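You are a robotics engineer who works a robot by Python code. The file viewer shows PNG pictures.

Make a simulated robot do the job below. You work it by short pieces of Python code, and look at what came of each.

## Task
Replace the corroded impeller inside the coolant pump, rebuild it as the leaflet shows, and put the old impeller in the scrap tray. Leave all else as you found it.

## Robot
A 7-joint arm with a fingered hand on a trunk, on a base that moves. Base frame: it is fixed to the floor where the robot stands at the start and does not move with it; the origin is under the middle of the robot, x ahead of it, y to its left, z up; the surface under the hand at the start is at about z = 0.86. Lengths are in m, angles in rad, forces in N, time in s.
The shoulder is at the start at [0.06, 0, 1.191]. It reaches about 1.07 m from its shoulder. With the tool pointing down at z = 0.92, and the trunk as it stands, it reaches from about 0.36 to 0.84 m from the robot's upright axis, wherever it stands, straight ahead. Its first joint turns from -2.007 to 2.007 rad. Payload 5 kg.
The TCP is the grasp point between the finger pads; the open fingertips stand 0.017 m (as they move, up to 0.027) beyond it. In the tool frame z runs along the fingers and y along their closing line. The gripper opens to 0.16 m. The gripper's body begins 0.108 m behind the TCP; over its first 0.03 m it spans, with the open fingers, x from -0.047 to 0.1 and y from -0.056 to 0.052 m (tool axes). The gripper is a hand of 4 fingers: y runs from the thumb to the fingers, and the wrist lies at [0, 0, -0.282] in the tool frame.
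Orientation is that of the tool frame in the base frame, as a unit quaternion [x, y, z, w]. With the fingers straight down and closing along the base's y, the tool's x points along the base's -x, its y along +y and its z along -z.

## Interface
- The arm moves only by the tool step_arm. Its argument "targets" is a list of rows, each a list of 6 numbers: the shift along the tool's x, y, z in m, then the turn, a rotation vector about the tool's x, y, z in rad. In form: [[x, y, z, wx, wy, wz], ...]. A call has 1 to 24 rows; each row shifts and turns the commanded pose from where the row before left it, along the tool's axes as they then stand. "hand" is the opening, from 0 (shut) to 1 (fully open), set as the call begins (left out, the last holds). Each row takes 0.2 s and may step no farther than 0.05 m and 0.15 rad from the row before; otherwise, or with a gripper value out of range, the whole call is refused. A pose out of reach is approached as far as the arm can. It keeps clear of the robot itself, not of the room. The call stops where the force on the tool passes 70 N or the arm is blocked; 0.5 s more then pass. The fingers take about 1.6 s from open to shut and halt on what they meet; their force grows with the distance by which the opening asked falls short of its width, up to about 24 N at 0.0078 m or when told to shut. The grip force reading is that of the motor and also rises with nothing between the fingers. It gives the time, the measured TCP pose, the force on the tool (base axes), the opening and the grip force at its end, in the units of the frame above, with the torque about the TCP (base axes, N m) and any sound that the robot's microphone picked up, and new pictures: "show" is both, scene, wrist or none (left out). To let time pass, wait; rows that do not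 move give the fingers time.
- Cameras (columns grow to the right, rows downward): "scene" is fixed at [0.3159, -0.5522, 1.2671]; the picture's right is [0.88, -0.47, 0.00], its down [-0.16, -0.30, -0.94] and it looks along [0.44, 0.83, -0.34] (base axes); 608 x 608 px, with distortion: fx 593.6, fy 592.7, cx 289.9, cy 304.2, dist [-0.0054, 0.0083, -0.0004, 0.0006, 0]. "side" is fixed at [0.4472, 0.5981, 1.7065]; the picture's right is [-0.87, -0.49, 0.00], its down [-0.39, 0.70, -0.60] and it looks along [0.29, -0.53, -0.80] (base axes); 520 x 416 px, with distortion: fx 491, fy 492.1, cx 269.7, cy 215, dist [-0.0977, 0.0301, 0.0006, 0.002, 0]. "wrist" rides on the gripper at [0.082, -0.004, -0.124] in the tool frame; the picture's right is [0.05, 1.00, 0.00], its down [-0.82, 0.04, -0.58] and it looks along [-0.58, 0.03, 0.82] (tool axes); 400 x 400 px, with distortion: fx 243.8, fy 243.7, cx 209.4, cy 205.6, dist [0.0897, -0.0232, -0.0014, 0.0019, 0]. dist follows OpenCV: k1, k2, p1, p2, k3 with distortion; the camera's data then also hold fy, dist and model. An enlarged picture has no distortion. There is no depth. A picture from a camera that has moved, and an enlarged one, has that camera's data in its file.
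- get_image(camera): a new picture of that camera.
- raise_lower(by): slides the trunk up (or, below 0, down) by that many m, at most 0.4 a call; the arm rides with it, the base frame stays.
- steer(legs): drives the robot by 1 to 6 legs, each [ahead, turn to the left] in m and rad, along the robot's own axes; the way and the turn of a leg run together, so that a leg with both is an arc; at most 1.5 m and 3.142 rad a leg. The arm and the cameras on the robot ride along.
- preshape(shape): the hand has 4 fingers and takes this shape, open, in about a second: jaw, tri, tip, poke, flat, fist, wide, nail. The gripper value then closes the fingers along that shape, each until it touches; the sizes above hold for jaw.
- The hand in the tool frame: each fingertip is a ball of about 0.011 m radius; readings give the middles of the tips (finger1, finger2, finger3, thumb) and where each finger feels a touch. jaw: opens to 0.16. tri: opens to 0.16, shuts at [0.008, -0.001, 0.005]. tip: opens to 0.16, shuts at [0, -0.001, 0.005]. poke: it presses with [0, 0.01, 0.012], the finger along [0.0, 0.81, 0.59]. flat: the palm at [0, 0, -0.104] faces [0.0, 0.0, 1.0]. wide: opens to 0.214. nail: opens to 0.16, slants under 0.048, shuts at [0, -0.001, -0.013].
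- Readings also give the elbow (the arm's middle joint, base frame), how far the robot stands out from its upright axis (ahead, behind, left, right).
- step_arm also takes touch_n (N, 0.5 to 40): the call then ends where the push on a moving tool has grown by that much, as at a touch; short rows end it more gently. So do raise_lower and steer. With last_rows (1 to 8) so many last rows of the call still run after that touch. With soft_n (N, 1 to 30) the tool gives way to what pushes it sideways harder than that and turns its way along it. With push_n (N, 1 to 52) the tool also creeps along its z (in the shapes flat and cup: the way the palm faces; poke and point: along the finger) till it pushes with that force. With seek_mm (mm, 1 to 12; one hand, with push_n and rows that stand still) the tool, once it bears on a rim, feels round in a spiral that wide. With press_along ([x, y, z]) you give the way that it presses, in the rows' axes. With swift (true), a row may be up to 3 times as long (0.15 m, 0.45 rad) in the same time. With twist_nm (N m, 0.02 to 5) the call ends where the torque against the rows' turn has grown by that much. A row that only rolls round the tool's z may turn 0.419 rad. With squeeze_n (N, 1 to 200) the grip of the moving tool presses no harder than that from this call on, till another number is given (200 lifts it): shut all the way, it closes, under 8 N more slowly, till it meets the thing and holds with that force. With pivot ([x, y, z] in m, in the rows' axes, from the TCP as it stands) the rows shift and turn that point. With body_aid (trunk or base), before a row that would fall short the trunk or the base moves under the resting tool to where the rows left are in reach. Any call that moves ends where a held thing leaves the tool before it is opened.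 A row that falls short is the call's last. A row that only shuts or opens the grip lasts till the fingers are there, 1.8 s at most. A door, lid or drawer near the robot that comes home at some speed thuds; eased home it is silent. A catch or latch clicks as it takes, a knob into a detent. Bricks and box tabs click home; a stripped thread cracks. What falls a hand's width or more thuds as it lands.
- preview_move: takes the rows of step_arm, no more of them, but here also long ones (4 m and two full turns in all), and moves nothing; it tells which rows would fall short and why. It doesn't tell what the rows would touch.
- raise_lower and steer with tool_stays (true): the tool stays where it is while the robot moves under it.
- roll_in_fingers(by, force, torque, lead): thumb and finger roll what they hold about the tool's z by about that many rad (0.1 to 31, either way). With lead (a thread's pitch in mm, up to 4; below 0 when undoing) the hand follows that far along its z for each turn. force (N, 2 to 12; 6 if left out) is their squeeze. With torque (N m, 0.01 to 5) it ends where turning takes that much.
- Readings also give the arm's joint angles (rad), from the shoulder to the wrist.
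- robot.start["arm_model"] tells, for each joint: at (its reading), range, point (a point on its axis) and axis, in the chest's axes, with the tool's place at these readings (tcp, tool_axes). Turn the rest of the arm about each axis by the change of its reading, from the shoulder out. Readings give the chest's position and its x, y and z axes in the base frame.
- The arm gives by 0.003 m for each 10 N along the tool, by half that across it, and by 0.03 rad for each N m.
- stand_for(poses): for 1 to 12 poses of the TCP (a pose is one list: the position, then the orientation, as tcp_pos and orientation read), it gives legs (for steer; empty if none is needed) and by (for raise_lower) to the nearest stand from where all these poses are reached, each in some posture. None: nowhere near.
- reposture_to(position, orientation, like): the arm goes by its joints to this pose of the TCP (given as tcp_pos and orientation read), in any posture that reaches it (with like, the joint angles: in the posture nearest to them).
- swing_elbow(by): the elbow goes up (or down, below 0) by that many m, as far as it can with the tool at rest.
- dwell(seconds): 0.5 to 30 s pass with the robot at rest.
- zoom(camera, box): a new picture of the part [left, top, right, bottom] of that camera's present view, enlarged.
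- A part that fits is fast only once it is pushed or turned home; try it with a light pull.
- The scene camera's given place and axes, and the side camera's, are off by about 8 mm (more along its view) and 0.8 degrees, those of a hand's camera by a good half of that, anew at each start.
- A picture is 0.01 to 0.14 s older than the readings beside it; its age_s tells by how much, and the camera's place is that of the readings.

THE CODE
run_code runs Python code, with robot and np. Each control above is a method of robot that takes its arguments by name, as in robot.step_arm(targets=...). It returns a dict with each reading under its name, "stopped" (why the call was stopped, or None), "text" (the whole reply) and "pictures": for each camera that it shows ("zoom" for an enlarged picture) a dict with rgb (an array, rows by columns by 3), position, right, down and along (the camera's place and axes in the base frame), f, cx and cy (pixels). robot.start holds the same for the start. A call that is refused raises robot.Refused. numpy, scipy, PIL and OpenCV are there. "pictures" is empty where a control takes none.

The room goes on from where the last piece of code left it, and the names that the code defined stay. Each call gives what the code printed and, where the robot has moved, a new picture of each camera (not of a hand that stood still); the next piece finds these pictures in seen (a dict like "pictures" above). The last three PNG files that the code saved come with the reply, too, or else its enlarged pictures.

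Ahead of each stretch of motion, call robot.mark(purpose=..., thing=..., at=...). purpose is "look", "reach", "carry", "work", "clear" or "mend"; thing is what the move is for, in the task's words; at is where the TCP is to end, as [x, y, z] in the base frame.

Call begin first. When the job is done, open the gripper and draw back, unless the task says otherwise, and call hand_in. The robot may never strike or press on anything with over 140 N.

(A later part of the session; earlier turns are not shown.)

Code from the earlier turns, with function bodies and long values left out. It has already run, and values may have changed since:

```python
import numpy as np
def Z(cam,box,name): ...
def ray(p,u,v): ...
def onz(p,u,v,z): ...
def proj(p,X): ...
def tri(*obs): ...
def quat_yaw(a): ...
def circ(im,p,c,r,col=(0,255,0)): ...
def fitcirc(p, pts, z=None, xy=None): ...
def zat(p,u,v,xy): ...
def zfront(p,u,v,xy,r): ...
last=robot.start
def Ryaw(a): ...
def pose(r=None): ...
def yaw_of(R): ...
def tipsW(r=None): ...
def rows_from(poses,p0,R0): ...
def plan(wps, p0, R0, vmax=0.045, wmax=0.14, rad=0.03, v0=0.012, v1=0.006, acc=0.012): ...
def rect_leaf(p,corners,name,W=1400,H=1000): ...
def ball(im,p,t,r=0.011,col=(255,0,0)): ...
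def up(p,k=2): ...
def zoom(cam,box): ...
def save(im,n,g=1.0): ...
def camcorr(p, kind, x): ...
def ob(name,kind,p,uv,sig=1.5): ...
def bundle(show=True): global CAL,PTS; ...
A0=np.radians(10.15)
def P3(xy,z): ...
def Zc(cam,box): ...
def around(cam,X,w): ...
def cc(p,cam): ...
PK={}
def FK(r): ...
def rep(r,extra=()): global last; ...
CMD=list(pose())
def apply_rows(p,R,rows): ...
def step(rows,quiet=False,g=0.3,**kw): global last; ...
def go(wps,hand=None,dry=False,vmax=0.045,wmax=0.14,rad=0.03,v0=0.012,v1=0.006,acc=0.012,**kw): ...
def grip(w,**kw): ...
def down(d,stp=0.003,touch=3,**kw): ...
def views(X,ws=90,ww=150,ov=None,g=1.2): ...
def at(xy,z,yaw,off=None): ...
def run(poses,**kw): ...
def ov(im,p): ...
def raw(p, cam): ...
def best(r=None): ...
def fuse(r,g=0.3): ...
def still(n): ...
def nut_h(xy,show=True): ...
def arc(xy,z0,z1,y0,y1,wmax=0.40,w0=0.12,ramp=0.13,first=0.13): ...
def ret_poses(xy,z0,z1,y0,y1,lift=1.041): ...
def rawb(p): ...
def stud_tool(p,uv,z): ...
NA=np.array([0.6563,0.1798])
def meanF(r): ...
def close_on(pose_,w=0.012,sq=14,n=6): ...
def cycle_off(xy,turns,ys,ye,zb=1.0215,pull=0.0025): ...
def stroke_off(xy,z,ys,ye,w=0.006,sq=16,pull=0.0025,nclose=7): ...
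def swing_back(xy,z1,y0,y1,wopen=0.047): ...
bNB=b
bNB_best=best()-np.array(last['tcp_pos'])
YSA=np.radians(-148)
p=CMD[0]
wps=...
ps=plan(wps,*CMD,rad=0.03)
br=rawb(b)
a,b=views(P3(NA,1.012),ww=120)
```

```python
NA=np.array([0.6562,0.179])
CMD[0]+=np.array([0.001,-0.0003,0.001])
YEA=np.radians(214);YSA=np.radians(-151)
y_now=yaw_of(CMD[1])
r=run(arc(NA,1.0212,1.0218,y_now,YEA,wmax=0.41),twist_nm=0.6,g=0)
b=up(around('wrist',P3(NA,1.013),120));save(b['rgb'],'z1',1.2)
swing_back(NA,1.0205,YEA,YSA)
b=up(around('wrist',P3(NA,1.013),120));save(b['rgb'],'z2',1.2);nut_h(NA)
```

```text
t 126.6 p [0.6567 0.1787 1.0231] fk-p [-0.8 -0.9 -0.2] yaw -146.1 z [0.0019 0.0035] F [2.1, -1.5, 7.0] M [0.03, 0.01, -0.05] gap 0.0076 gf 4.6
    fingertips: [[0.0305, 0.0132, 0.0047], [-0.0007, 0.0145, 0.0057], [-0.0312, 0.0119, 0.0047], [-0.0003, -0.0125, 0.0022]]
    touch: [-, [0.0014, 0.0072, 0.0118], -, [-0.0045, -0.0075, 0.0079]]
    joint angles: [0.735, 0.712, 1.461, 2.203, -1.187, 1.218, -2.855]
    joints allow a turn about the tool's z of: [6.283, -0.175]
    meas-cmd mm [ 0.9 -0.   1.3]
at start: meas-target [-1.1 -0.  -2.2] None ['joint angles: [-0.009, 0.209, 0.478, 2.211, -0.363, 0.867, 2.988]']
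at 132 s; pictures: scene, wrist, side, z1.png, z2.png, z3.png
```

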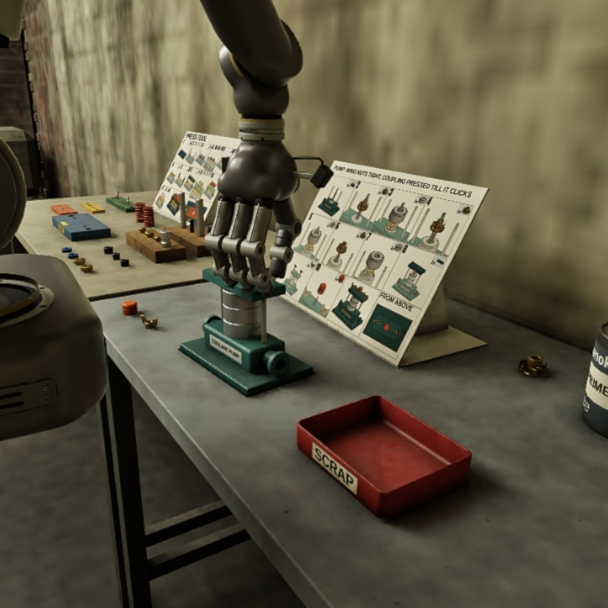

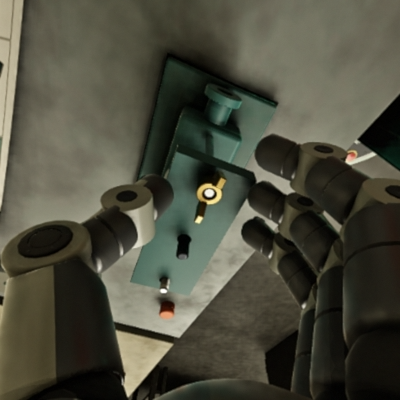

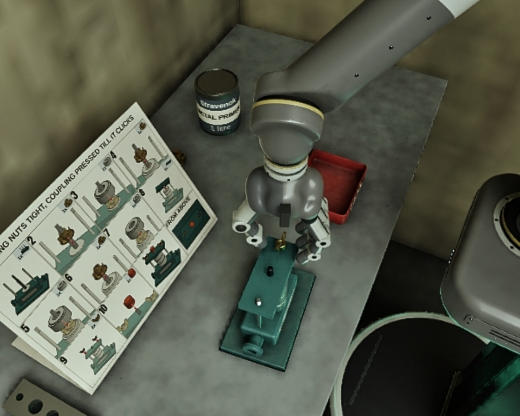

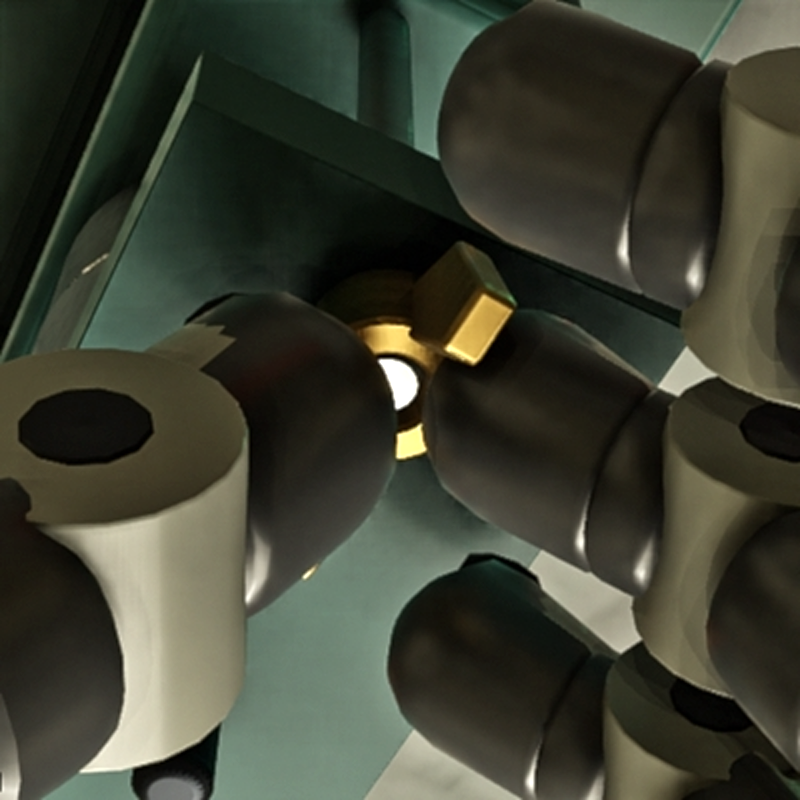

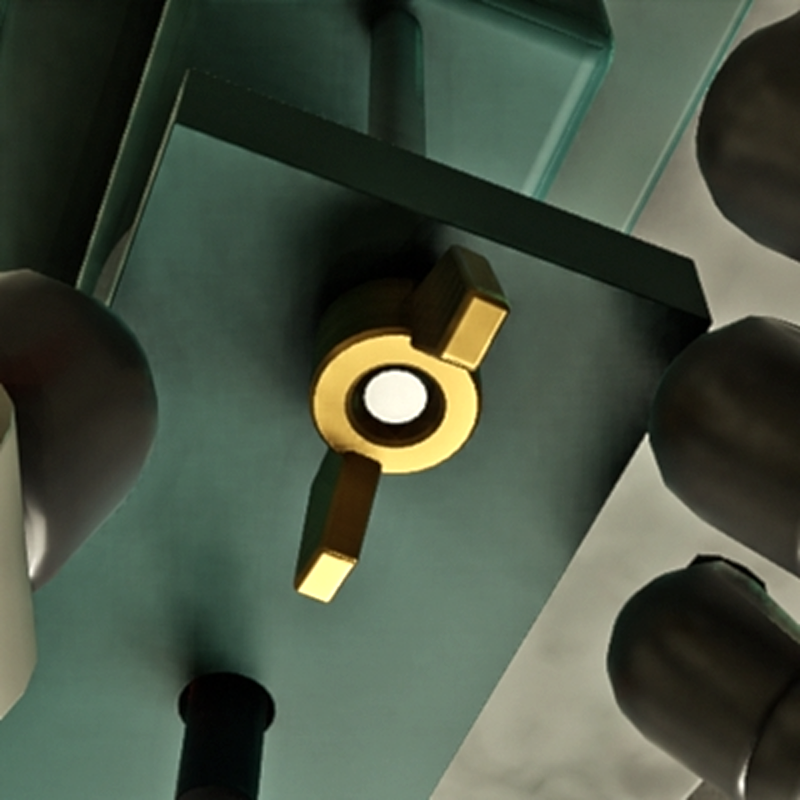

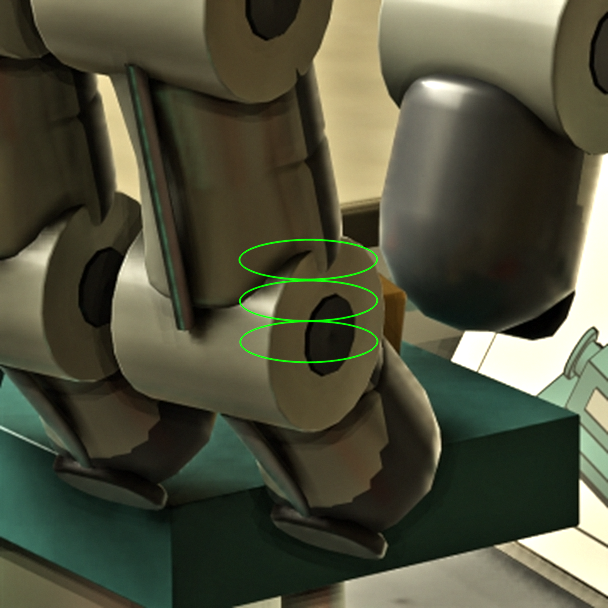

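```python
def settle_cmd(g=0.6):
    CMD[0]=CMD[0]+g*(best()-CMD[0])
def stroke(xy,z0,z1,ys,ye,w=0.006,sq=14,nclose=6,tw=0.6,quiet=False,tail=0):
    r=step(rows_from([at(xy,z0,ys)],*CMD)+still(nclose),hand=w/0.16,squeeze_n=sq,g=0,quiet=True)
    print('closed: gf',r['finger_force'],'F',r['ft_force'],'z',best()[2].round(4),[l for l in r['text'].split('\n') if l.startswith(('touch','heard'))])
    if r['stopped']: print(r['stopped']);return r
    return step(rows_from(arc(xy,z0,z1,ys,ye,wmax=0.41),*CMD)+still(tail),twist_nm=tw,g=0,quiet=quiet)
settle_cmd()
for k in range(3):
    if k: 
        swing_back(NA,1.0205,YEA,YSA);settle_cmd(0.5)
    r=stroke(NA,1.0203,1.021,YSA,YEA)
    b=up(around('wrist',P3(NA,1.015),120));save(b['rgb'],'z%d'%k,1.2)
    if r['stopped']: break
nut_h(NA)
```

```text
closed: gf 5.2 F [0.2, 1.0, 2.1] z 1.0211 ['touch: [-, [-0.0005, 0.0064, 0.0108], -, [-0.0004, -0.0075, 0.0106]]']
t 138.6 p [0.6572 0.1795 1.0222] fk-p [-1.6 -0.8 -0.3] yaw -145.9 z [0.0009 0.0018] F [0.8, -3.1, 4.2] M [0.01, 0.01, -0.04] gap 0.0084 gf 5.1
    fingertips: [[0.0304, 0.0108, 0.005], [-0.0003, 0.0163, 0.0065], [-0.0296, 0.0115, 0.006], [-0.0004, -0.016, 0.003]]
    touch: [-, [-0.0001, 0.0085, 0.0109], -, [-0.0039, -0.0081, 0.0071]]
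    joint angles: [0.735, 0.77, 1.492, 2.201, -1.258, 1.276, -2.831]
    joints allow a turn about the tool's z of: [6.283, -0.175]
    meas-cmd mm [1.4 0.8 1.2]
at start: meas-target [-0.   1.4  0. ] None ['joint angles: [0.052, 0.22, 0.55, 2.199, -0.396, 0.89, 3.004]']
closed: gf 4.8 F [2.0, -0.1, 1.6] z 1.0201 ['touch: [-, [-0.0008, 0.0086, 0.0094], -, [-0.0018, -0.0091, 0.0091]]']
t 152.5 p [0.6574 0.1794 1.0226] fk-p [-1.6 -0.6 -0.9] yaw -146.1 z [ 0.0053 -0.0028] F [1.5, 0.5, 4.7] M [0.04, 0.0, -0.07] gap 0.009 gf 9.0
    fingertips: [[0.0301, 0.0097, 0.0038], [-0.0002, 0.0159, 0.0069], [-0.0303, 0.0097, 0.0041], [-0.0007, -0.0171, 0.0039]]
    touch: [-, [0.0008, 0.0092, 0.0087], -, [-0.0019, -0.0093, 0.0086]]
    joint angles: [0.74, 0.777, 1.503, 2.203, -1.274, 1.29, -2.826]
    joints allow a turn about the tool's z of: [6.283, -0.175]
    meas-cmd mm [1.6 0.7 1.6]
at start: meas-target [-0.   1.7 -1.1] None ['joint angles: [0.065, 0.218, 0.564, 2.204, -0.401, 0.881, 3.018]']
closed: gf 14.2 F [2.7, 0.3, 1.1] z 1.0194 ['touch: [-, [-0.0016, 0.0093, 0.0077], -, [-0.0023, -0.0076, 0.0071]]']
t 165.6 p [0.6577 0.1778 1.0216] fk-p [-1.3  0.9 -0.2] yaw -146.2 z [ 0. -0.] F [1.5, 0.8, 6.3] M [0.0, -0.05, -0.07] gap 0.0097 gf 11.6
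    fingertips: [[0.0304, 0.0094, 0.0038], [-0.0001, 0.0166, 0.0065], [-0.0307, 0.01, 0.0038], [-0.0004, -0.0177, 0.0032]]
    touch: [-, [-0.0005, 0.0104, 0.0079], -, [-0.0009, -0.0078, 0.0074]]
    joint angles: [0.742, 0.782, 1.504, 2.201, -1.274, 1.292, -2.826]
    joints allow a turn about the tool's z of: [6.283, -0.175]
    meas-cmd mm [ 1.9 -0.9  0.6]
at 166 s; pictures: scene, wrist, side, z1.png, z2.png, z3.png
```

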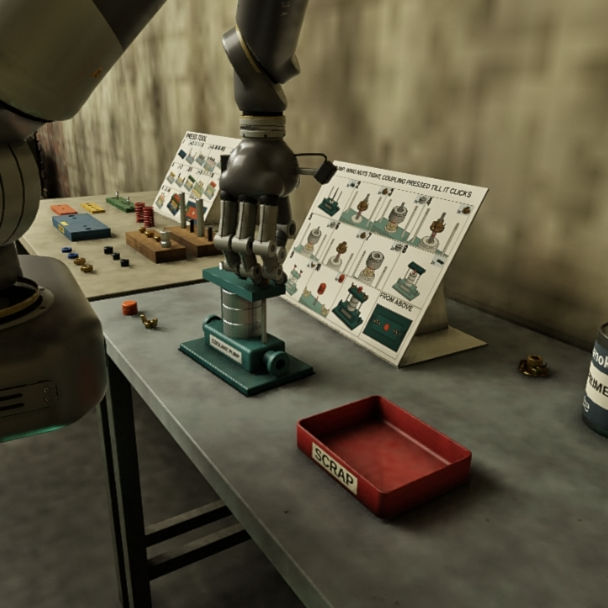

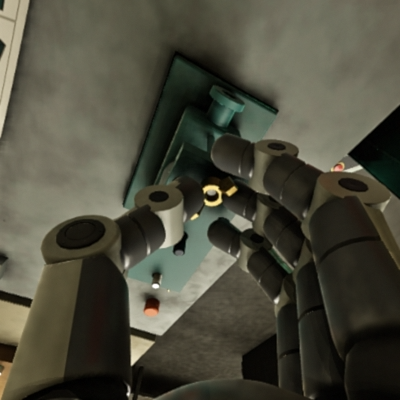

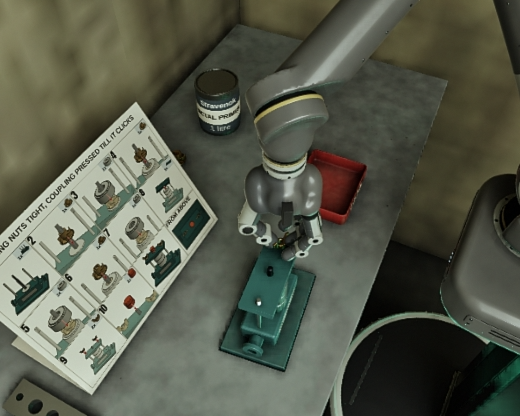

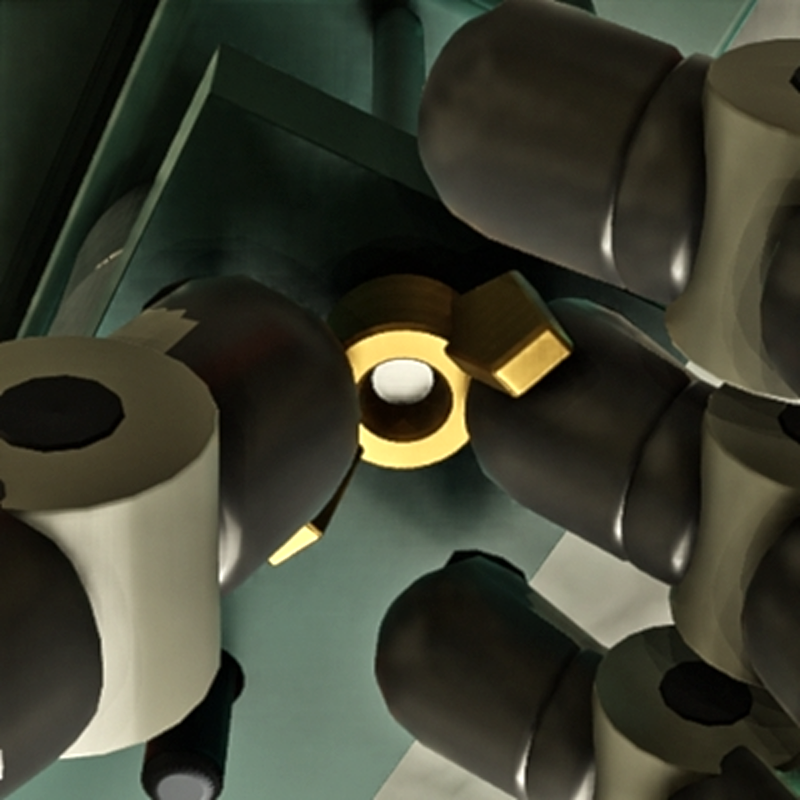

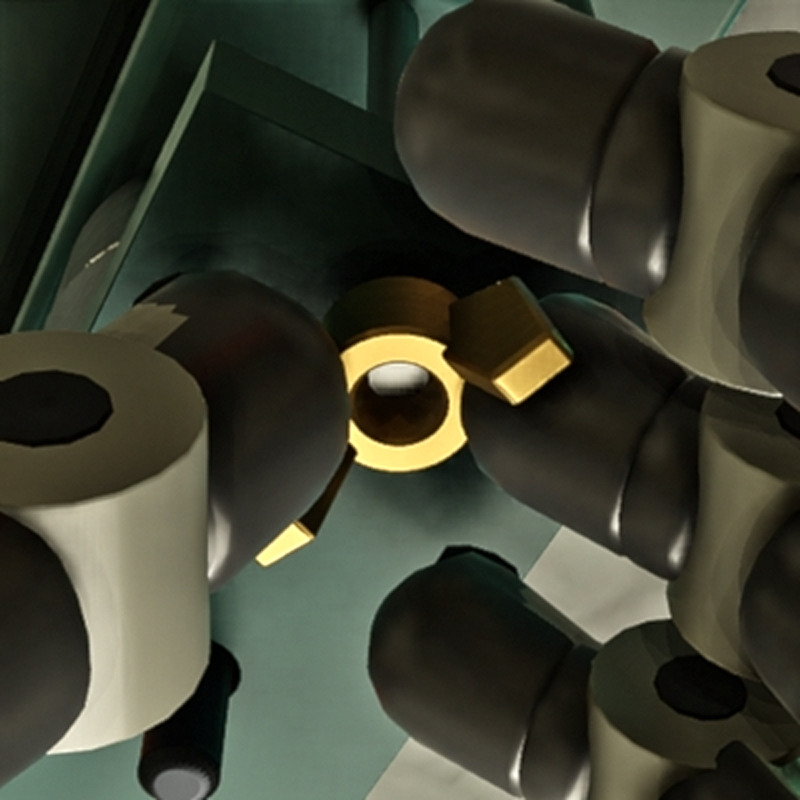

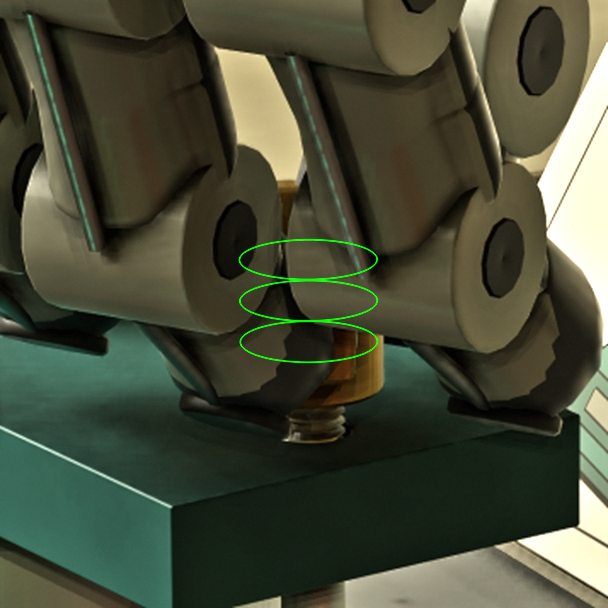

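```python
Y1=np.radians(-14);Y2=np.radians(104)
swing_back(NA,1.0203,YEA,Y1);settle_cmd(0.5)
b=up(around('wrist',P3(NA,1.015),120));save(b['rgb'],'z3',1.2)
r=stroke(NA,1.0202,1.0206,Y1,Y2,w=0.004,sq=12)
r=step([[0,0,-0.002,0,0,0]]*5,touch_n=5,g=0)
a,b=views(P3(NA,1.022),ws=60,ww=120)
```

```text
at start: meas-target [ 1.9 -0.7 -0.3] None ['joint angles: [0.41, 0.304, 0.951, 2.196, -0.593, 0.929, 0.771]']
closed: gf 8.9 F [-1.0, 0.6, 0.5] z 1.0199 ['touch: [-, [0.0012, 0.0086, 0.0072], -, [0.0013, -0.0081, 0.0057]]']
t 176.1 p [0.6569 0.1796 1.0212] fk-p [0.2 0.3 0.9] yaw 104.5 z [0.004  0.0005] F [1.9, -1.8, 0.4] M [0.01, -0.02, 0.0] gap 0.0104 gf 11.8
    fingertips: [[0.0298, 0.0056, 0.0034], [-0.0004, 0.0169, 0.0074], [-0.0294, 0.0101, 0.0044], [0.0003, -0.0168, 0.0027]]
    touch: [-, [-0.0008, 0.0085, 0.0056], -, [0.0013, -0.0082, 0.0063]]
    joint angles: [0.677, 0.534, 1.33, 2.206, -0.965, 1.066, -1.04]
    joints allow a turn about the tool's z of: [4.538, -2.094]
    meas-cmd mm [0.8 0.1 0.6]
t 177.4 p [0.6582 0.1794 1.0299] fk-p [-0.5  0.4  1.2] yaw 104.0 z [0.0057 0.0027] F [0.7, 0.4, -0.4] M [-0.05, 0.02, 0.0] gap 0.0087 gf 5.4
    fingertips: [[0.0293, 0.0079, 0.0052], [-0.0003, 0.0159, 0.0061], [-0.0297, 0.0122, 0.0048], [-0.0003, -0.019, 0.0031]]
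    touch: [-, [-0.001, 0.0074, 0.0075], -, [0.0008, -0.0081, 0.0083]]
    joint angles: [0.698, 0.522, 1.353, 2.196, -0.948, 1.087, -1.061]
    joints allow a turn about the tool's z of: [4.538, -2.094]
    meas-cmd mm [ 2.1 -0.1 -0.7]
at 177 s; pictures: scene, wrist, side, z3.png, z1.png, z2.png
```

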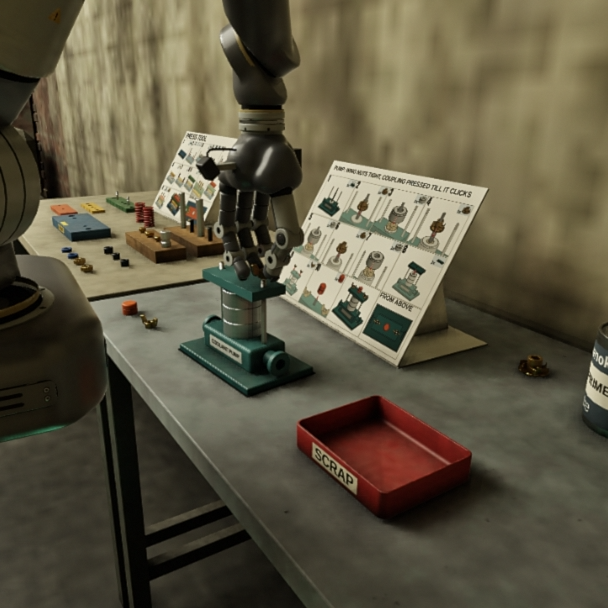

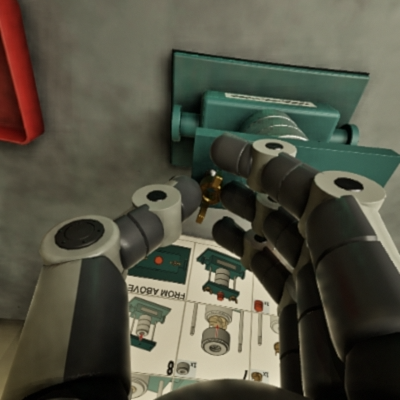

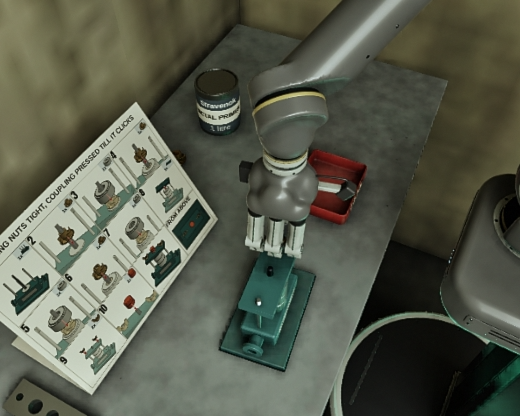

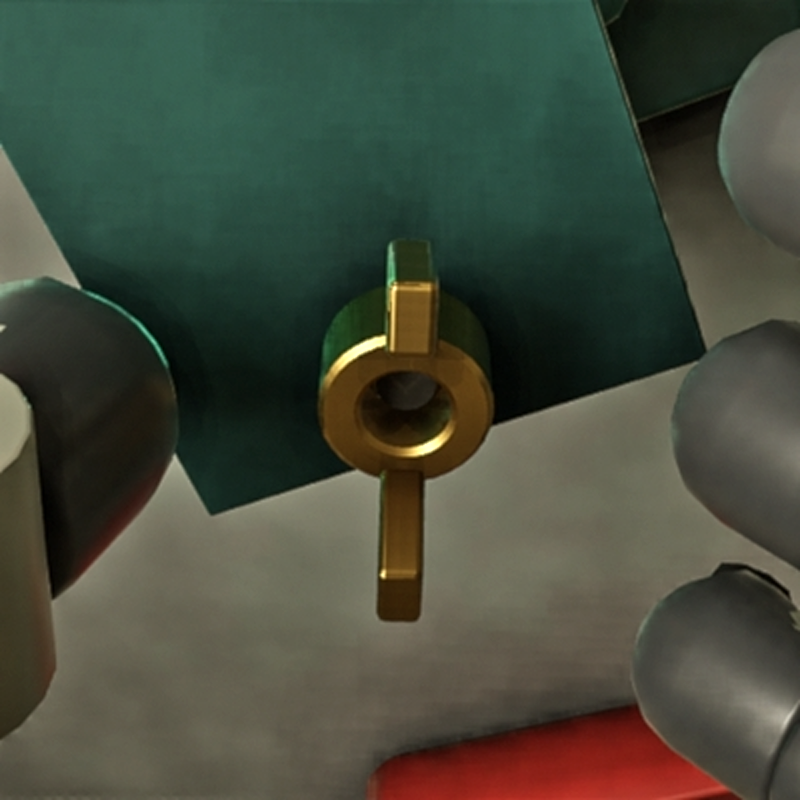

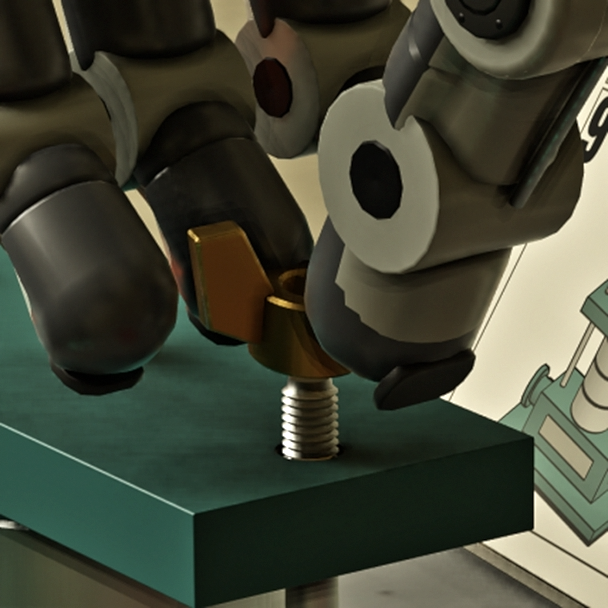

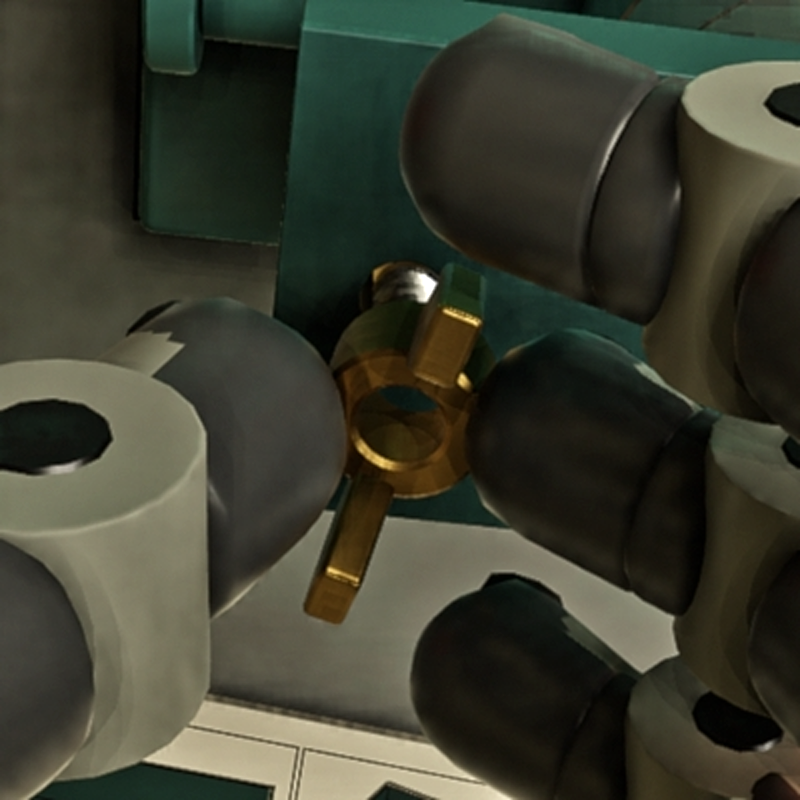

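```python
r=rep(robot.dwell(seconds=1.5))
a2=around('scene',P3(NA,1.022),60);save(a2['rgb'],'z1',1.2)
```

```text
t 178.9 p [0.6581 0.1794 1.0298] fk-p [-0.3  0.3  1.3] yaw 104.0 z [0.0057 0.0027] F [0.8, 0.0, 1.3] M [-0.04, -0.03, 0.01] gap 0.0084 gf 5.5
    mean force: [0.23, 0.05, -0.33]
    fingertips: [[0.0293, 0.0079, 0.0052], [-0.0003, 0.0159, 0.0061], [-0.0297, 0.0122, 0.0048], [0.0006, -0.0175, 0.0031]]
    touch: [-, [-0.001, 0.0069, 0.0087], -, [0.0011, -0.0096, 0.0092]]
    joint angles: [0.698, 0.522, 1.353, 2.196, -0.948, 1.087, -1.059]
at 179 s; pictures: scene, wrist, side, z1.png
```

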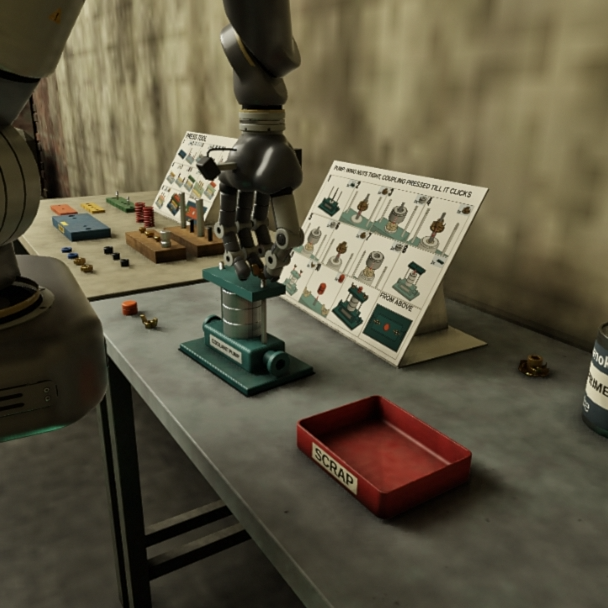

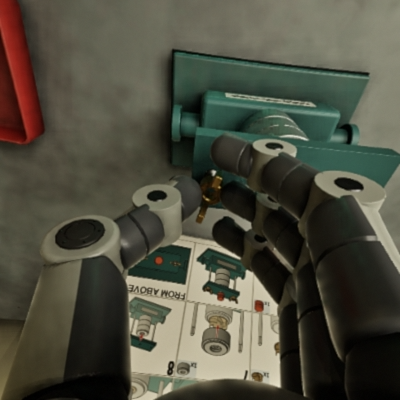

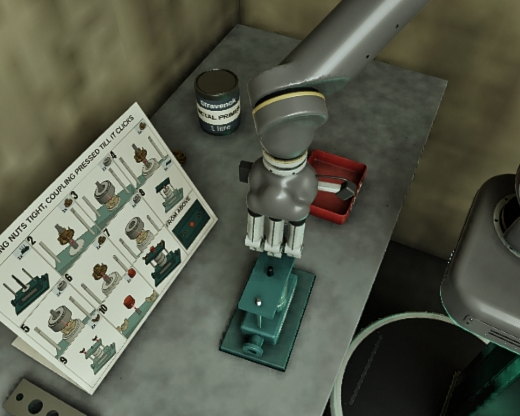

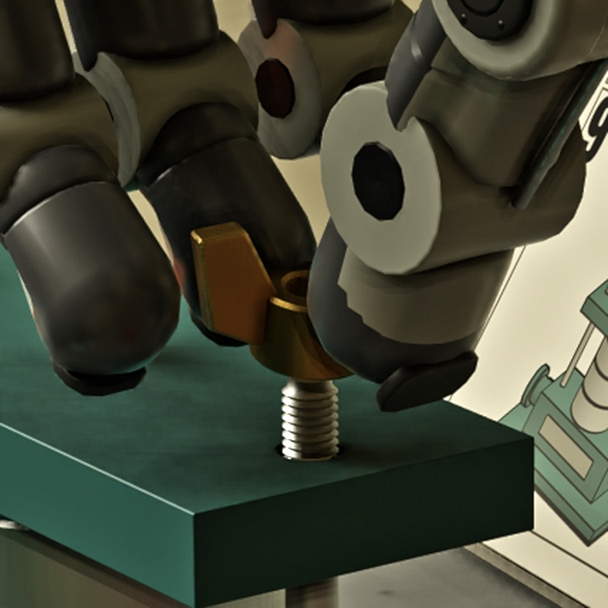

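```python
PK['nutA']=np.array([0.775,0.065])
robot.mark(purpose='carry',thing='wing nut',at=[0.775,0.065,0.88])
p=CMD[0]
r=go([([p[0],p[1],1.045],None),([0.755,0.085,1.02],None),(P3(PK['nutA'],0.95),None),(P3(PK['nutA'],0.888),None)],rad=0.03,vmax=0.028,acc=0.006,v0=0.005)
r=down(0.012,0.002,2)
a,b=views(P3(PK['nutA'],0.875),ws=60,ww=120)
```

```text
t 181.6 p [0.7715 0.067  0.9553] fk-p [-0.4 -0.5  1.2] yaw 104.0 z [-0.0017 -0.0022] F [0.6, -0.4, 0.1] M [0.01, 0.02, -0.03] gap 0.0041 gf 9.3
    fingertips: [[0.03, 0.0094, 0.0046], [0.0005, 0.0098, 0.0063], [-0.0304, 0.0115, 0.0057], [0.0006, -0.0115, 0.0017]]
    joint angles: [0.7, 0.764, 1.061, 1.998, -1.15, 1.077, -1.278]
    joints allow a turn about the tool's z of: [6.283, -1.745]
    heard: thud
    stopped in row 12: the held thing left the tool; the commanded pose is now the measured one
    meas-cmd mm [-0.5 -1.   0. ]
t 183.1 p [0.7702 0.0675 0.9448] fk-p [0.1 0.4 0.9] yaw 104.0 z [-0.0017 -0.0022] F [0.0, -0.8, 0.1] M [0.01, 0.02, 0.0] gap 0.0028 gf 0.0
    fingertips: [[0.0297, 0.013, 0.0056], [0.0, 0.0129, 0.0058], [-0.03, 0.0115, 0.0068], [0.0005, -0.014, 0.0032]]
    joint angles: [0.686, 0.78, 1.042, 2.002, -1.162, 1.056, -1.258]
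    joints allow a turn about the tool's z of: [6.283, -1.745]
    meas-cmd mm [-1.5 -0.2  1.4]
at 183 s; pictures: scene, wrist, side, z1.png, z2.png
```

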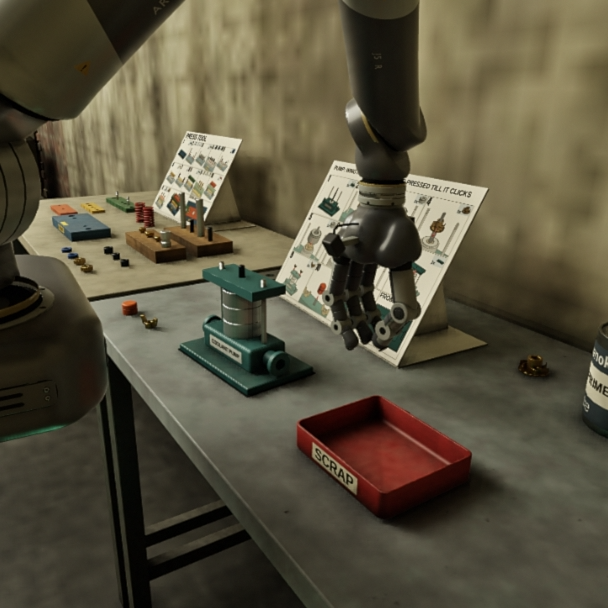

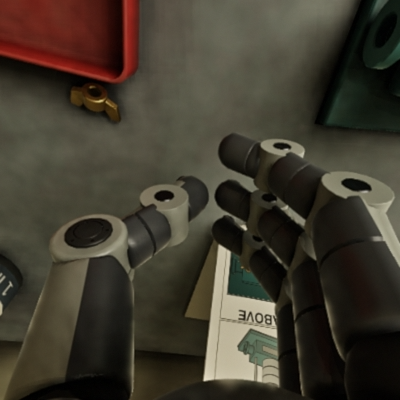

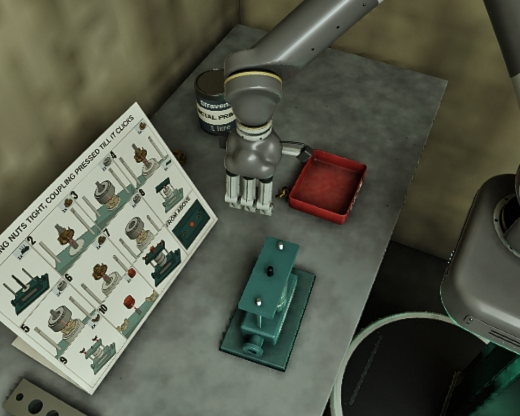

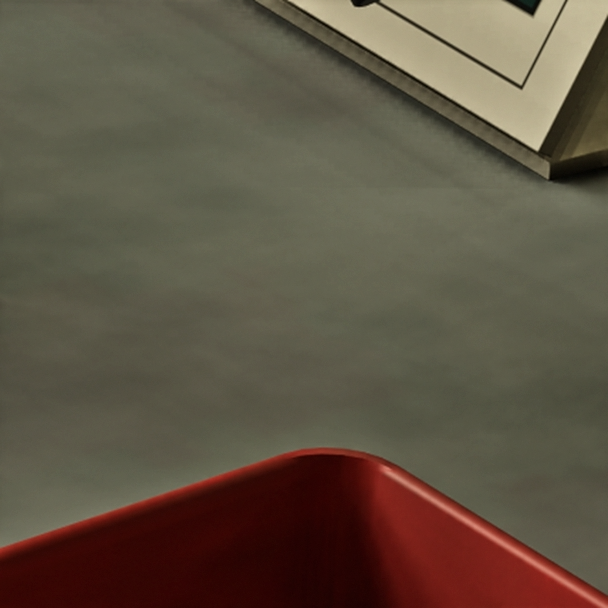

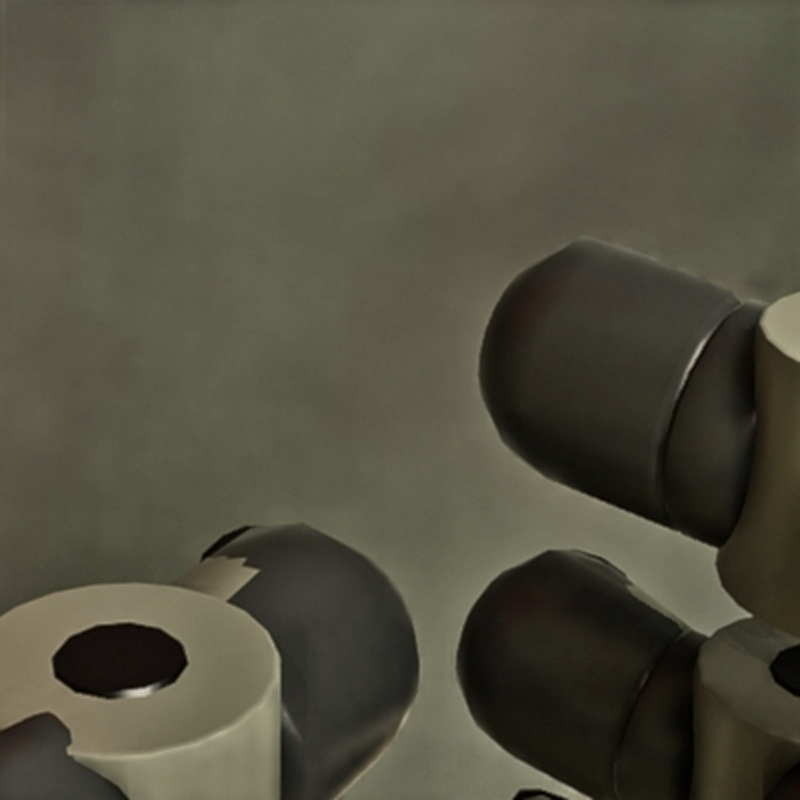

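```python
wn=cc(up(zoom('wrist',[55,60,135,140])),'wrist');save(wn['rgb'],'z1',1.6)
dn=cc(zoom('side',[255,170,315,218]),'side');save(dn['rgb'],'z2',1.6)
wn2=cc(up(zoom('wrist',[0,0,200,200])),'wrist');save(wn2['rgb'],'z3',1.4)
```

```text
at 183 s; pictures: z1.png, z2.png, z3.png
```

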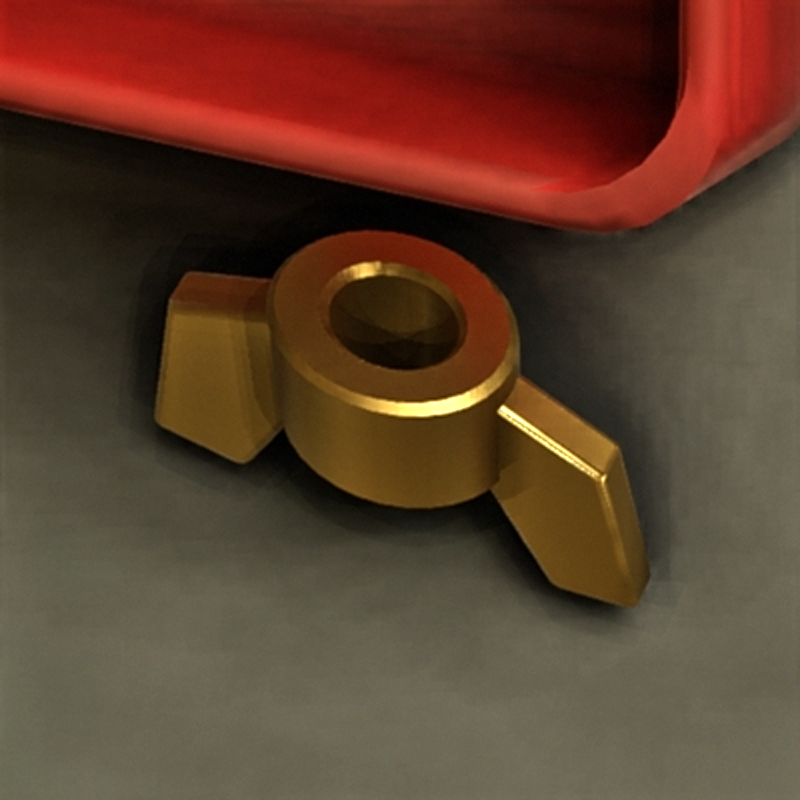

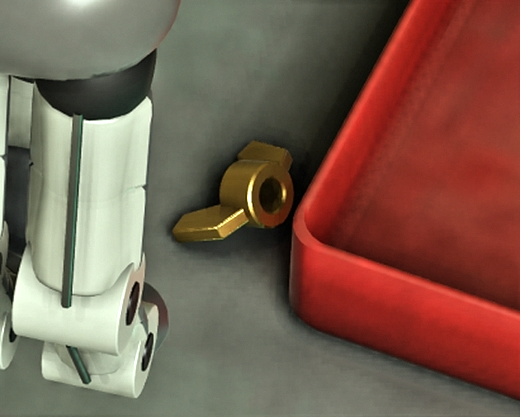

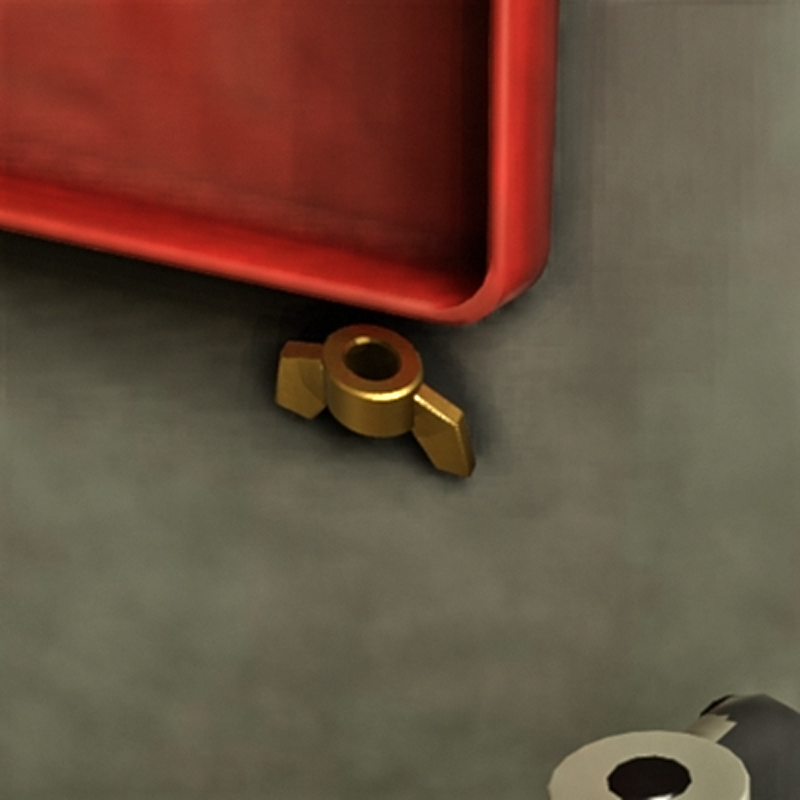

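```python
nA_obs=(wn,dn)
CP=np.array([0.6467,0.2343])
robot.mark(purpose='reach',thing='top plate',at=[*map(float,CP),1.003])
CMD[0]=best();p=CMD[0]
r=go([([0.76,0.08,1.03],Ryaw(np.radians(85))),([0.66,0.21,1.075],Ryaw(A0)),at(CP,1.045,A0,0.001)],hand=0.072/0.16,squeeze_n=200,g=0.6)
r=go([at(CP,1.003,A0,0.001)],g=0.5)
print(tipsW())
a,b=views(P3(CP,0.995),ws=120,ww=260)
```

```text
t 186.5 p [0.648  0.2343 1.0429] fk-p [-0.2  1.   1.7] yaw 10.0 z [-0.0018  0.0041] F [0.4, -0.2, 0.2] M [0.0, 0.02, 0.01] gap 0.0715 gf 0.2
    fingertips: [[0.0295, 0.0458, 0.0057], [-0.0004, 0.0454, 0.0062], [-0.0305, 0.0463, 0.0066], [-0.0002, -0.0476, 0.0044]]
    joint angles: [0.367, 0.349, 1.072, 2.124, -0.668, 1.031, 0.487]
    joints allow a turn about the tool's z of: [2.793, -3.84]
    meas-cmd mm [ 0.3 -0.2 -2.1]
t 187.5 p [0.649  0.2335 1.0035] fk-p [0.7 0.4 1.4] yaw 10.0 z [-0.0018  0.0041] F [-0.4, -0.3, -0.2] M [-0.04, 0.0, -0.01] gap 0.0715 gf 0.1
    fingertips: [[0.0295, 0.0458, 0.0057], [-0.0004, 0.0454, 0.0062], [-0.0305, 0.0463, 0.0066], [-0.0002, -0.0476, 0.0044]]
    joint angles: [0.288, 0.424, 0.986, 2.155, -0.737, 0.934, 0.586]
    joints allow a turn about the tool's z of: [2.793, -3.84]
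    meas-cmd mm [ 1.3 -1.   0.5]
[[0.689  0.2705 0.9979]
 [0.6938 0.241  0.9973]
 [0.6999 0.2115 0.9967]
 [0.6021 0.2251 0.9991]]
at 187 s; pictures: scene, wrist, side, z1.png, z2.png
```

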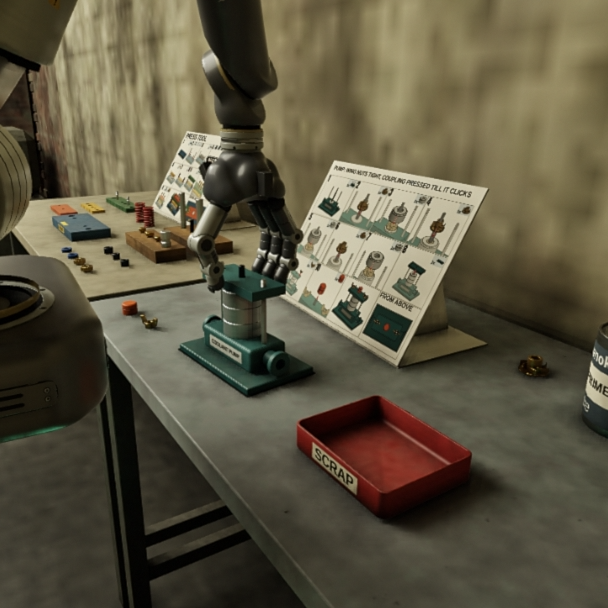

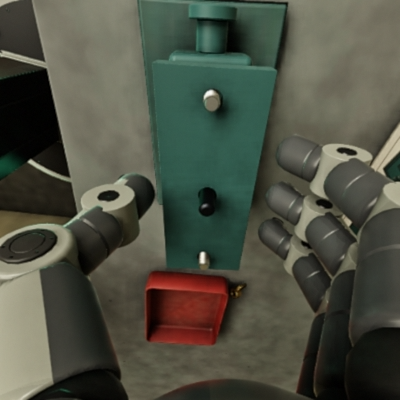

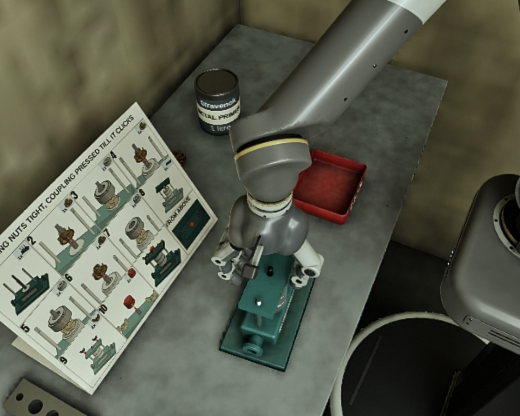

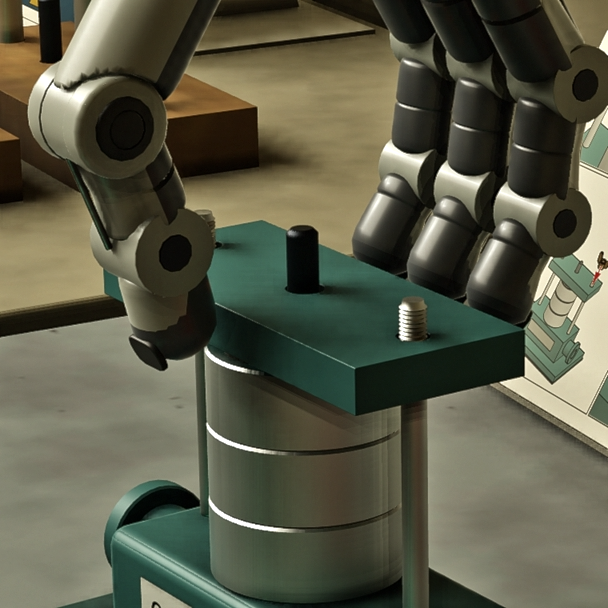

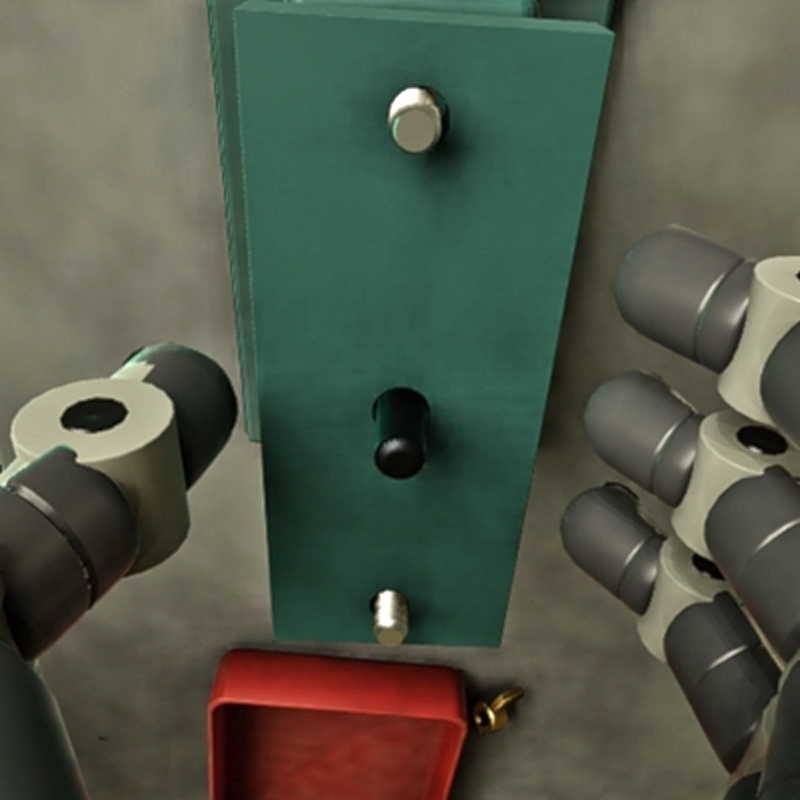

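```python
CMD[0]=0.5*(CMD[0]+best())
tgt=at(CP,1.002,A0,0.0003)
r=step(rows_from([tgt],*CMD)+still(7),hand=0.046/0.16,g=0)
G_plate=dict(best=best(),cmd=CMD[0].copy(),tips=np.array(r['fingertips']))
wp0=robot.get_image(camera='wrist')['pictures']['wrist']
robot.mark(purpose='carry',thing='top plate',at=[0.70,0.47,0.88])
r=step([[0,0,-0.002,0,0,0]]*4+still(3),touch_n=20,g=0)
a,b=views(P3(CP,1.0),ws=120,ww=260)
```

```text
t 189.5 p [0.6482 0.2347 1.0021] fk-p [-1.1 -0.4  0.4] yaw 10.5 z [0.0013 0.0015] F [-0.4, -0.3, -0.1] M [0.06, -0.07, 0.04] gap 0.0525 gf 20.7
    mean force: [-0.46, -0.92, 0.2]
    fingertips: [[0.0299, 0.0373, 0.0065], [-0.0002, 0.0368, 0.0054], [-0.0296, 0.0368, 0.0058], [0.0002, -0.0389, 0.0038]]
    touch: [[0.0308, 0.0296, 0.0056], [-0.0004, 0.0295, 0.0059], [-0.0305, 0.0279, 0.006], [0.0, -0.029, 0.0033]]
    joint angles: [0.276, 0.426, 0.981, 2.159, -0.745, 0.934, 0.595]
    joints allow a turn about the tool's z of: [2.793, -3.84]
    meas-cmd mm [1.2 0.3 0.1]
t 191.4 p [0.6471 0.2358 1.0099] fk-p [ 0.2 -0.3  0. ] yaw 10.4 z [-0.0028 -0.0003] F [-1.0, 0.9, -8.5] M [0.0, 0.03, 0.02] gap 0.0522 gf 19.4
    mean force: [-0.42, 0.02, -7.41]
    fingertips: [[0.0302, 0.0371, 0.0065], [-0.0002, 0.0368, 0.0054], [-0.0296, 0.0368, 0.0058], [0.0002, -0.0389, 0.0038]]
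    touch: [[0.0295, 0.0285, 0.0076], [0.0002, 0.0285, 0.006], [-0.0302, 0.028, 0.0057], [0.0003, -0.0286, 0.0038]]
    joint angles: [0.3, 0.421, 1.011, 2.152, -0.744, 0.958, 0.581]
    joints allow a turn about the tool's z of: [2.793, -3.84]
    meas-cmd mm [ 0.1  1.4 -0.1]
at 191 s; pictures: scene, wrist, side, z1.png, z2.png
```

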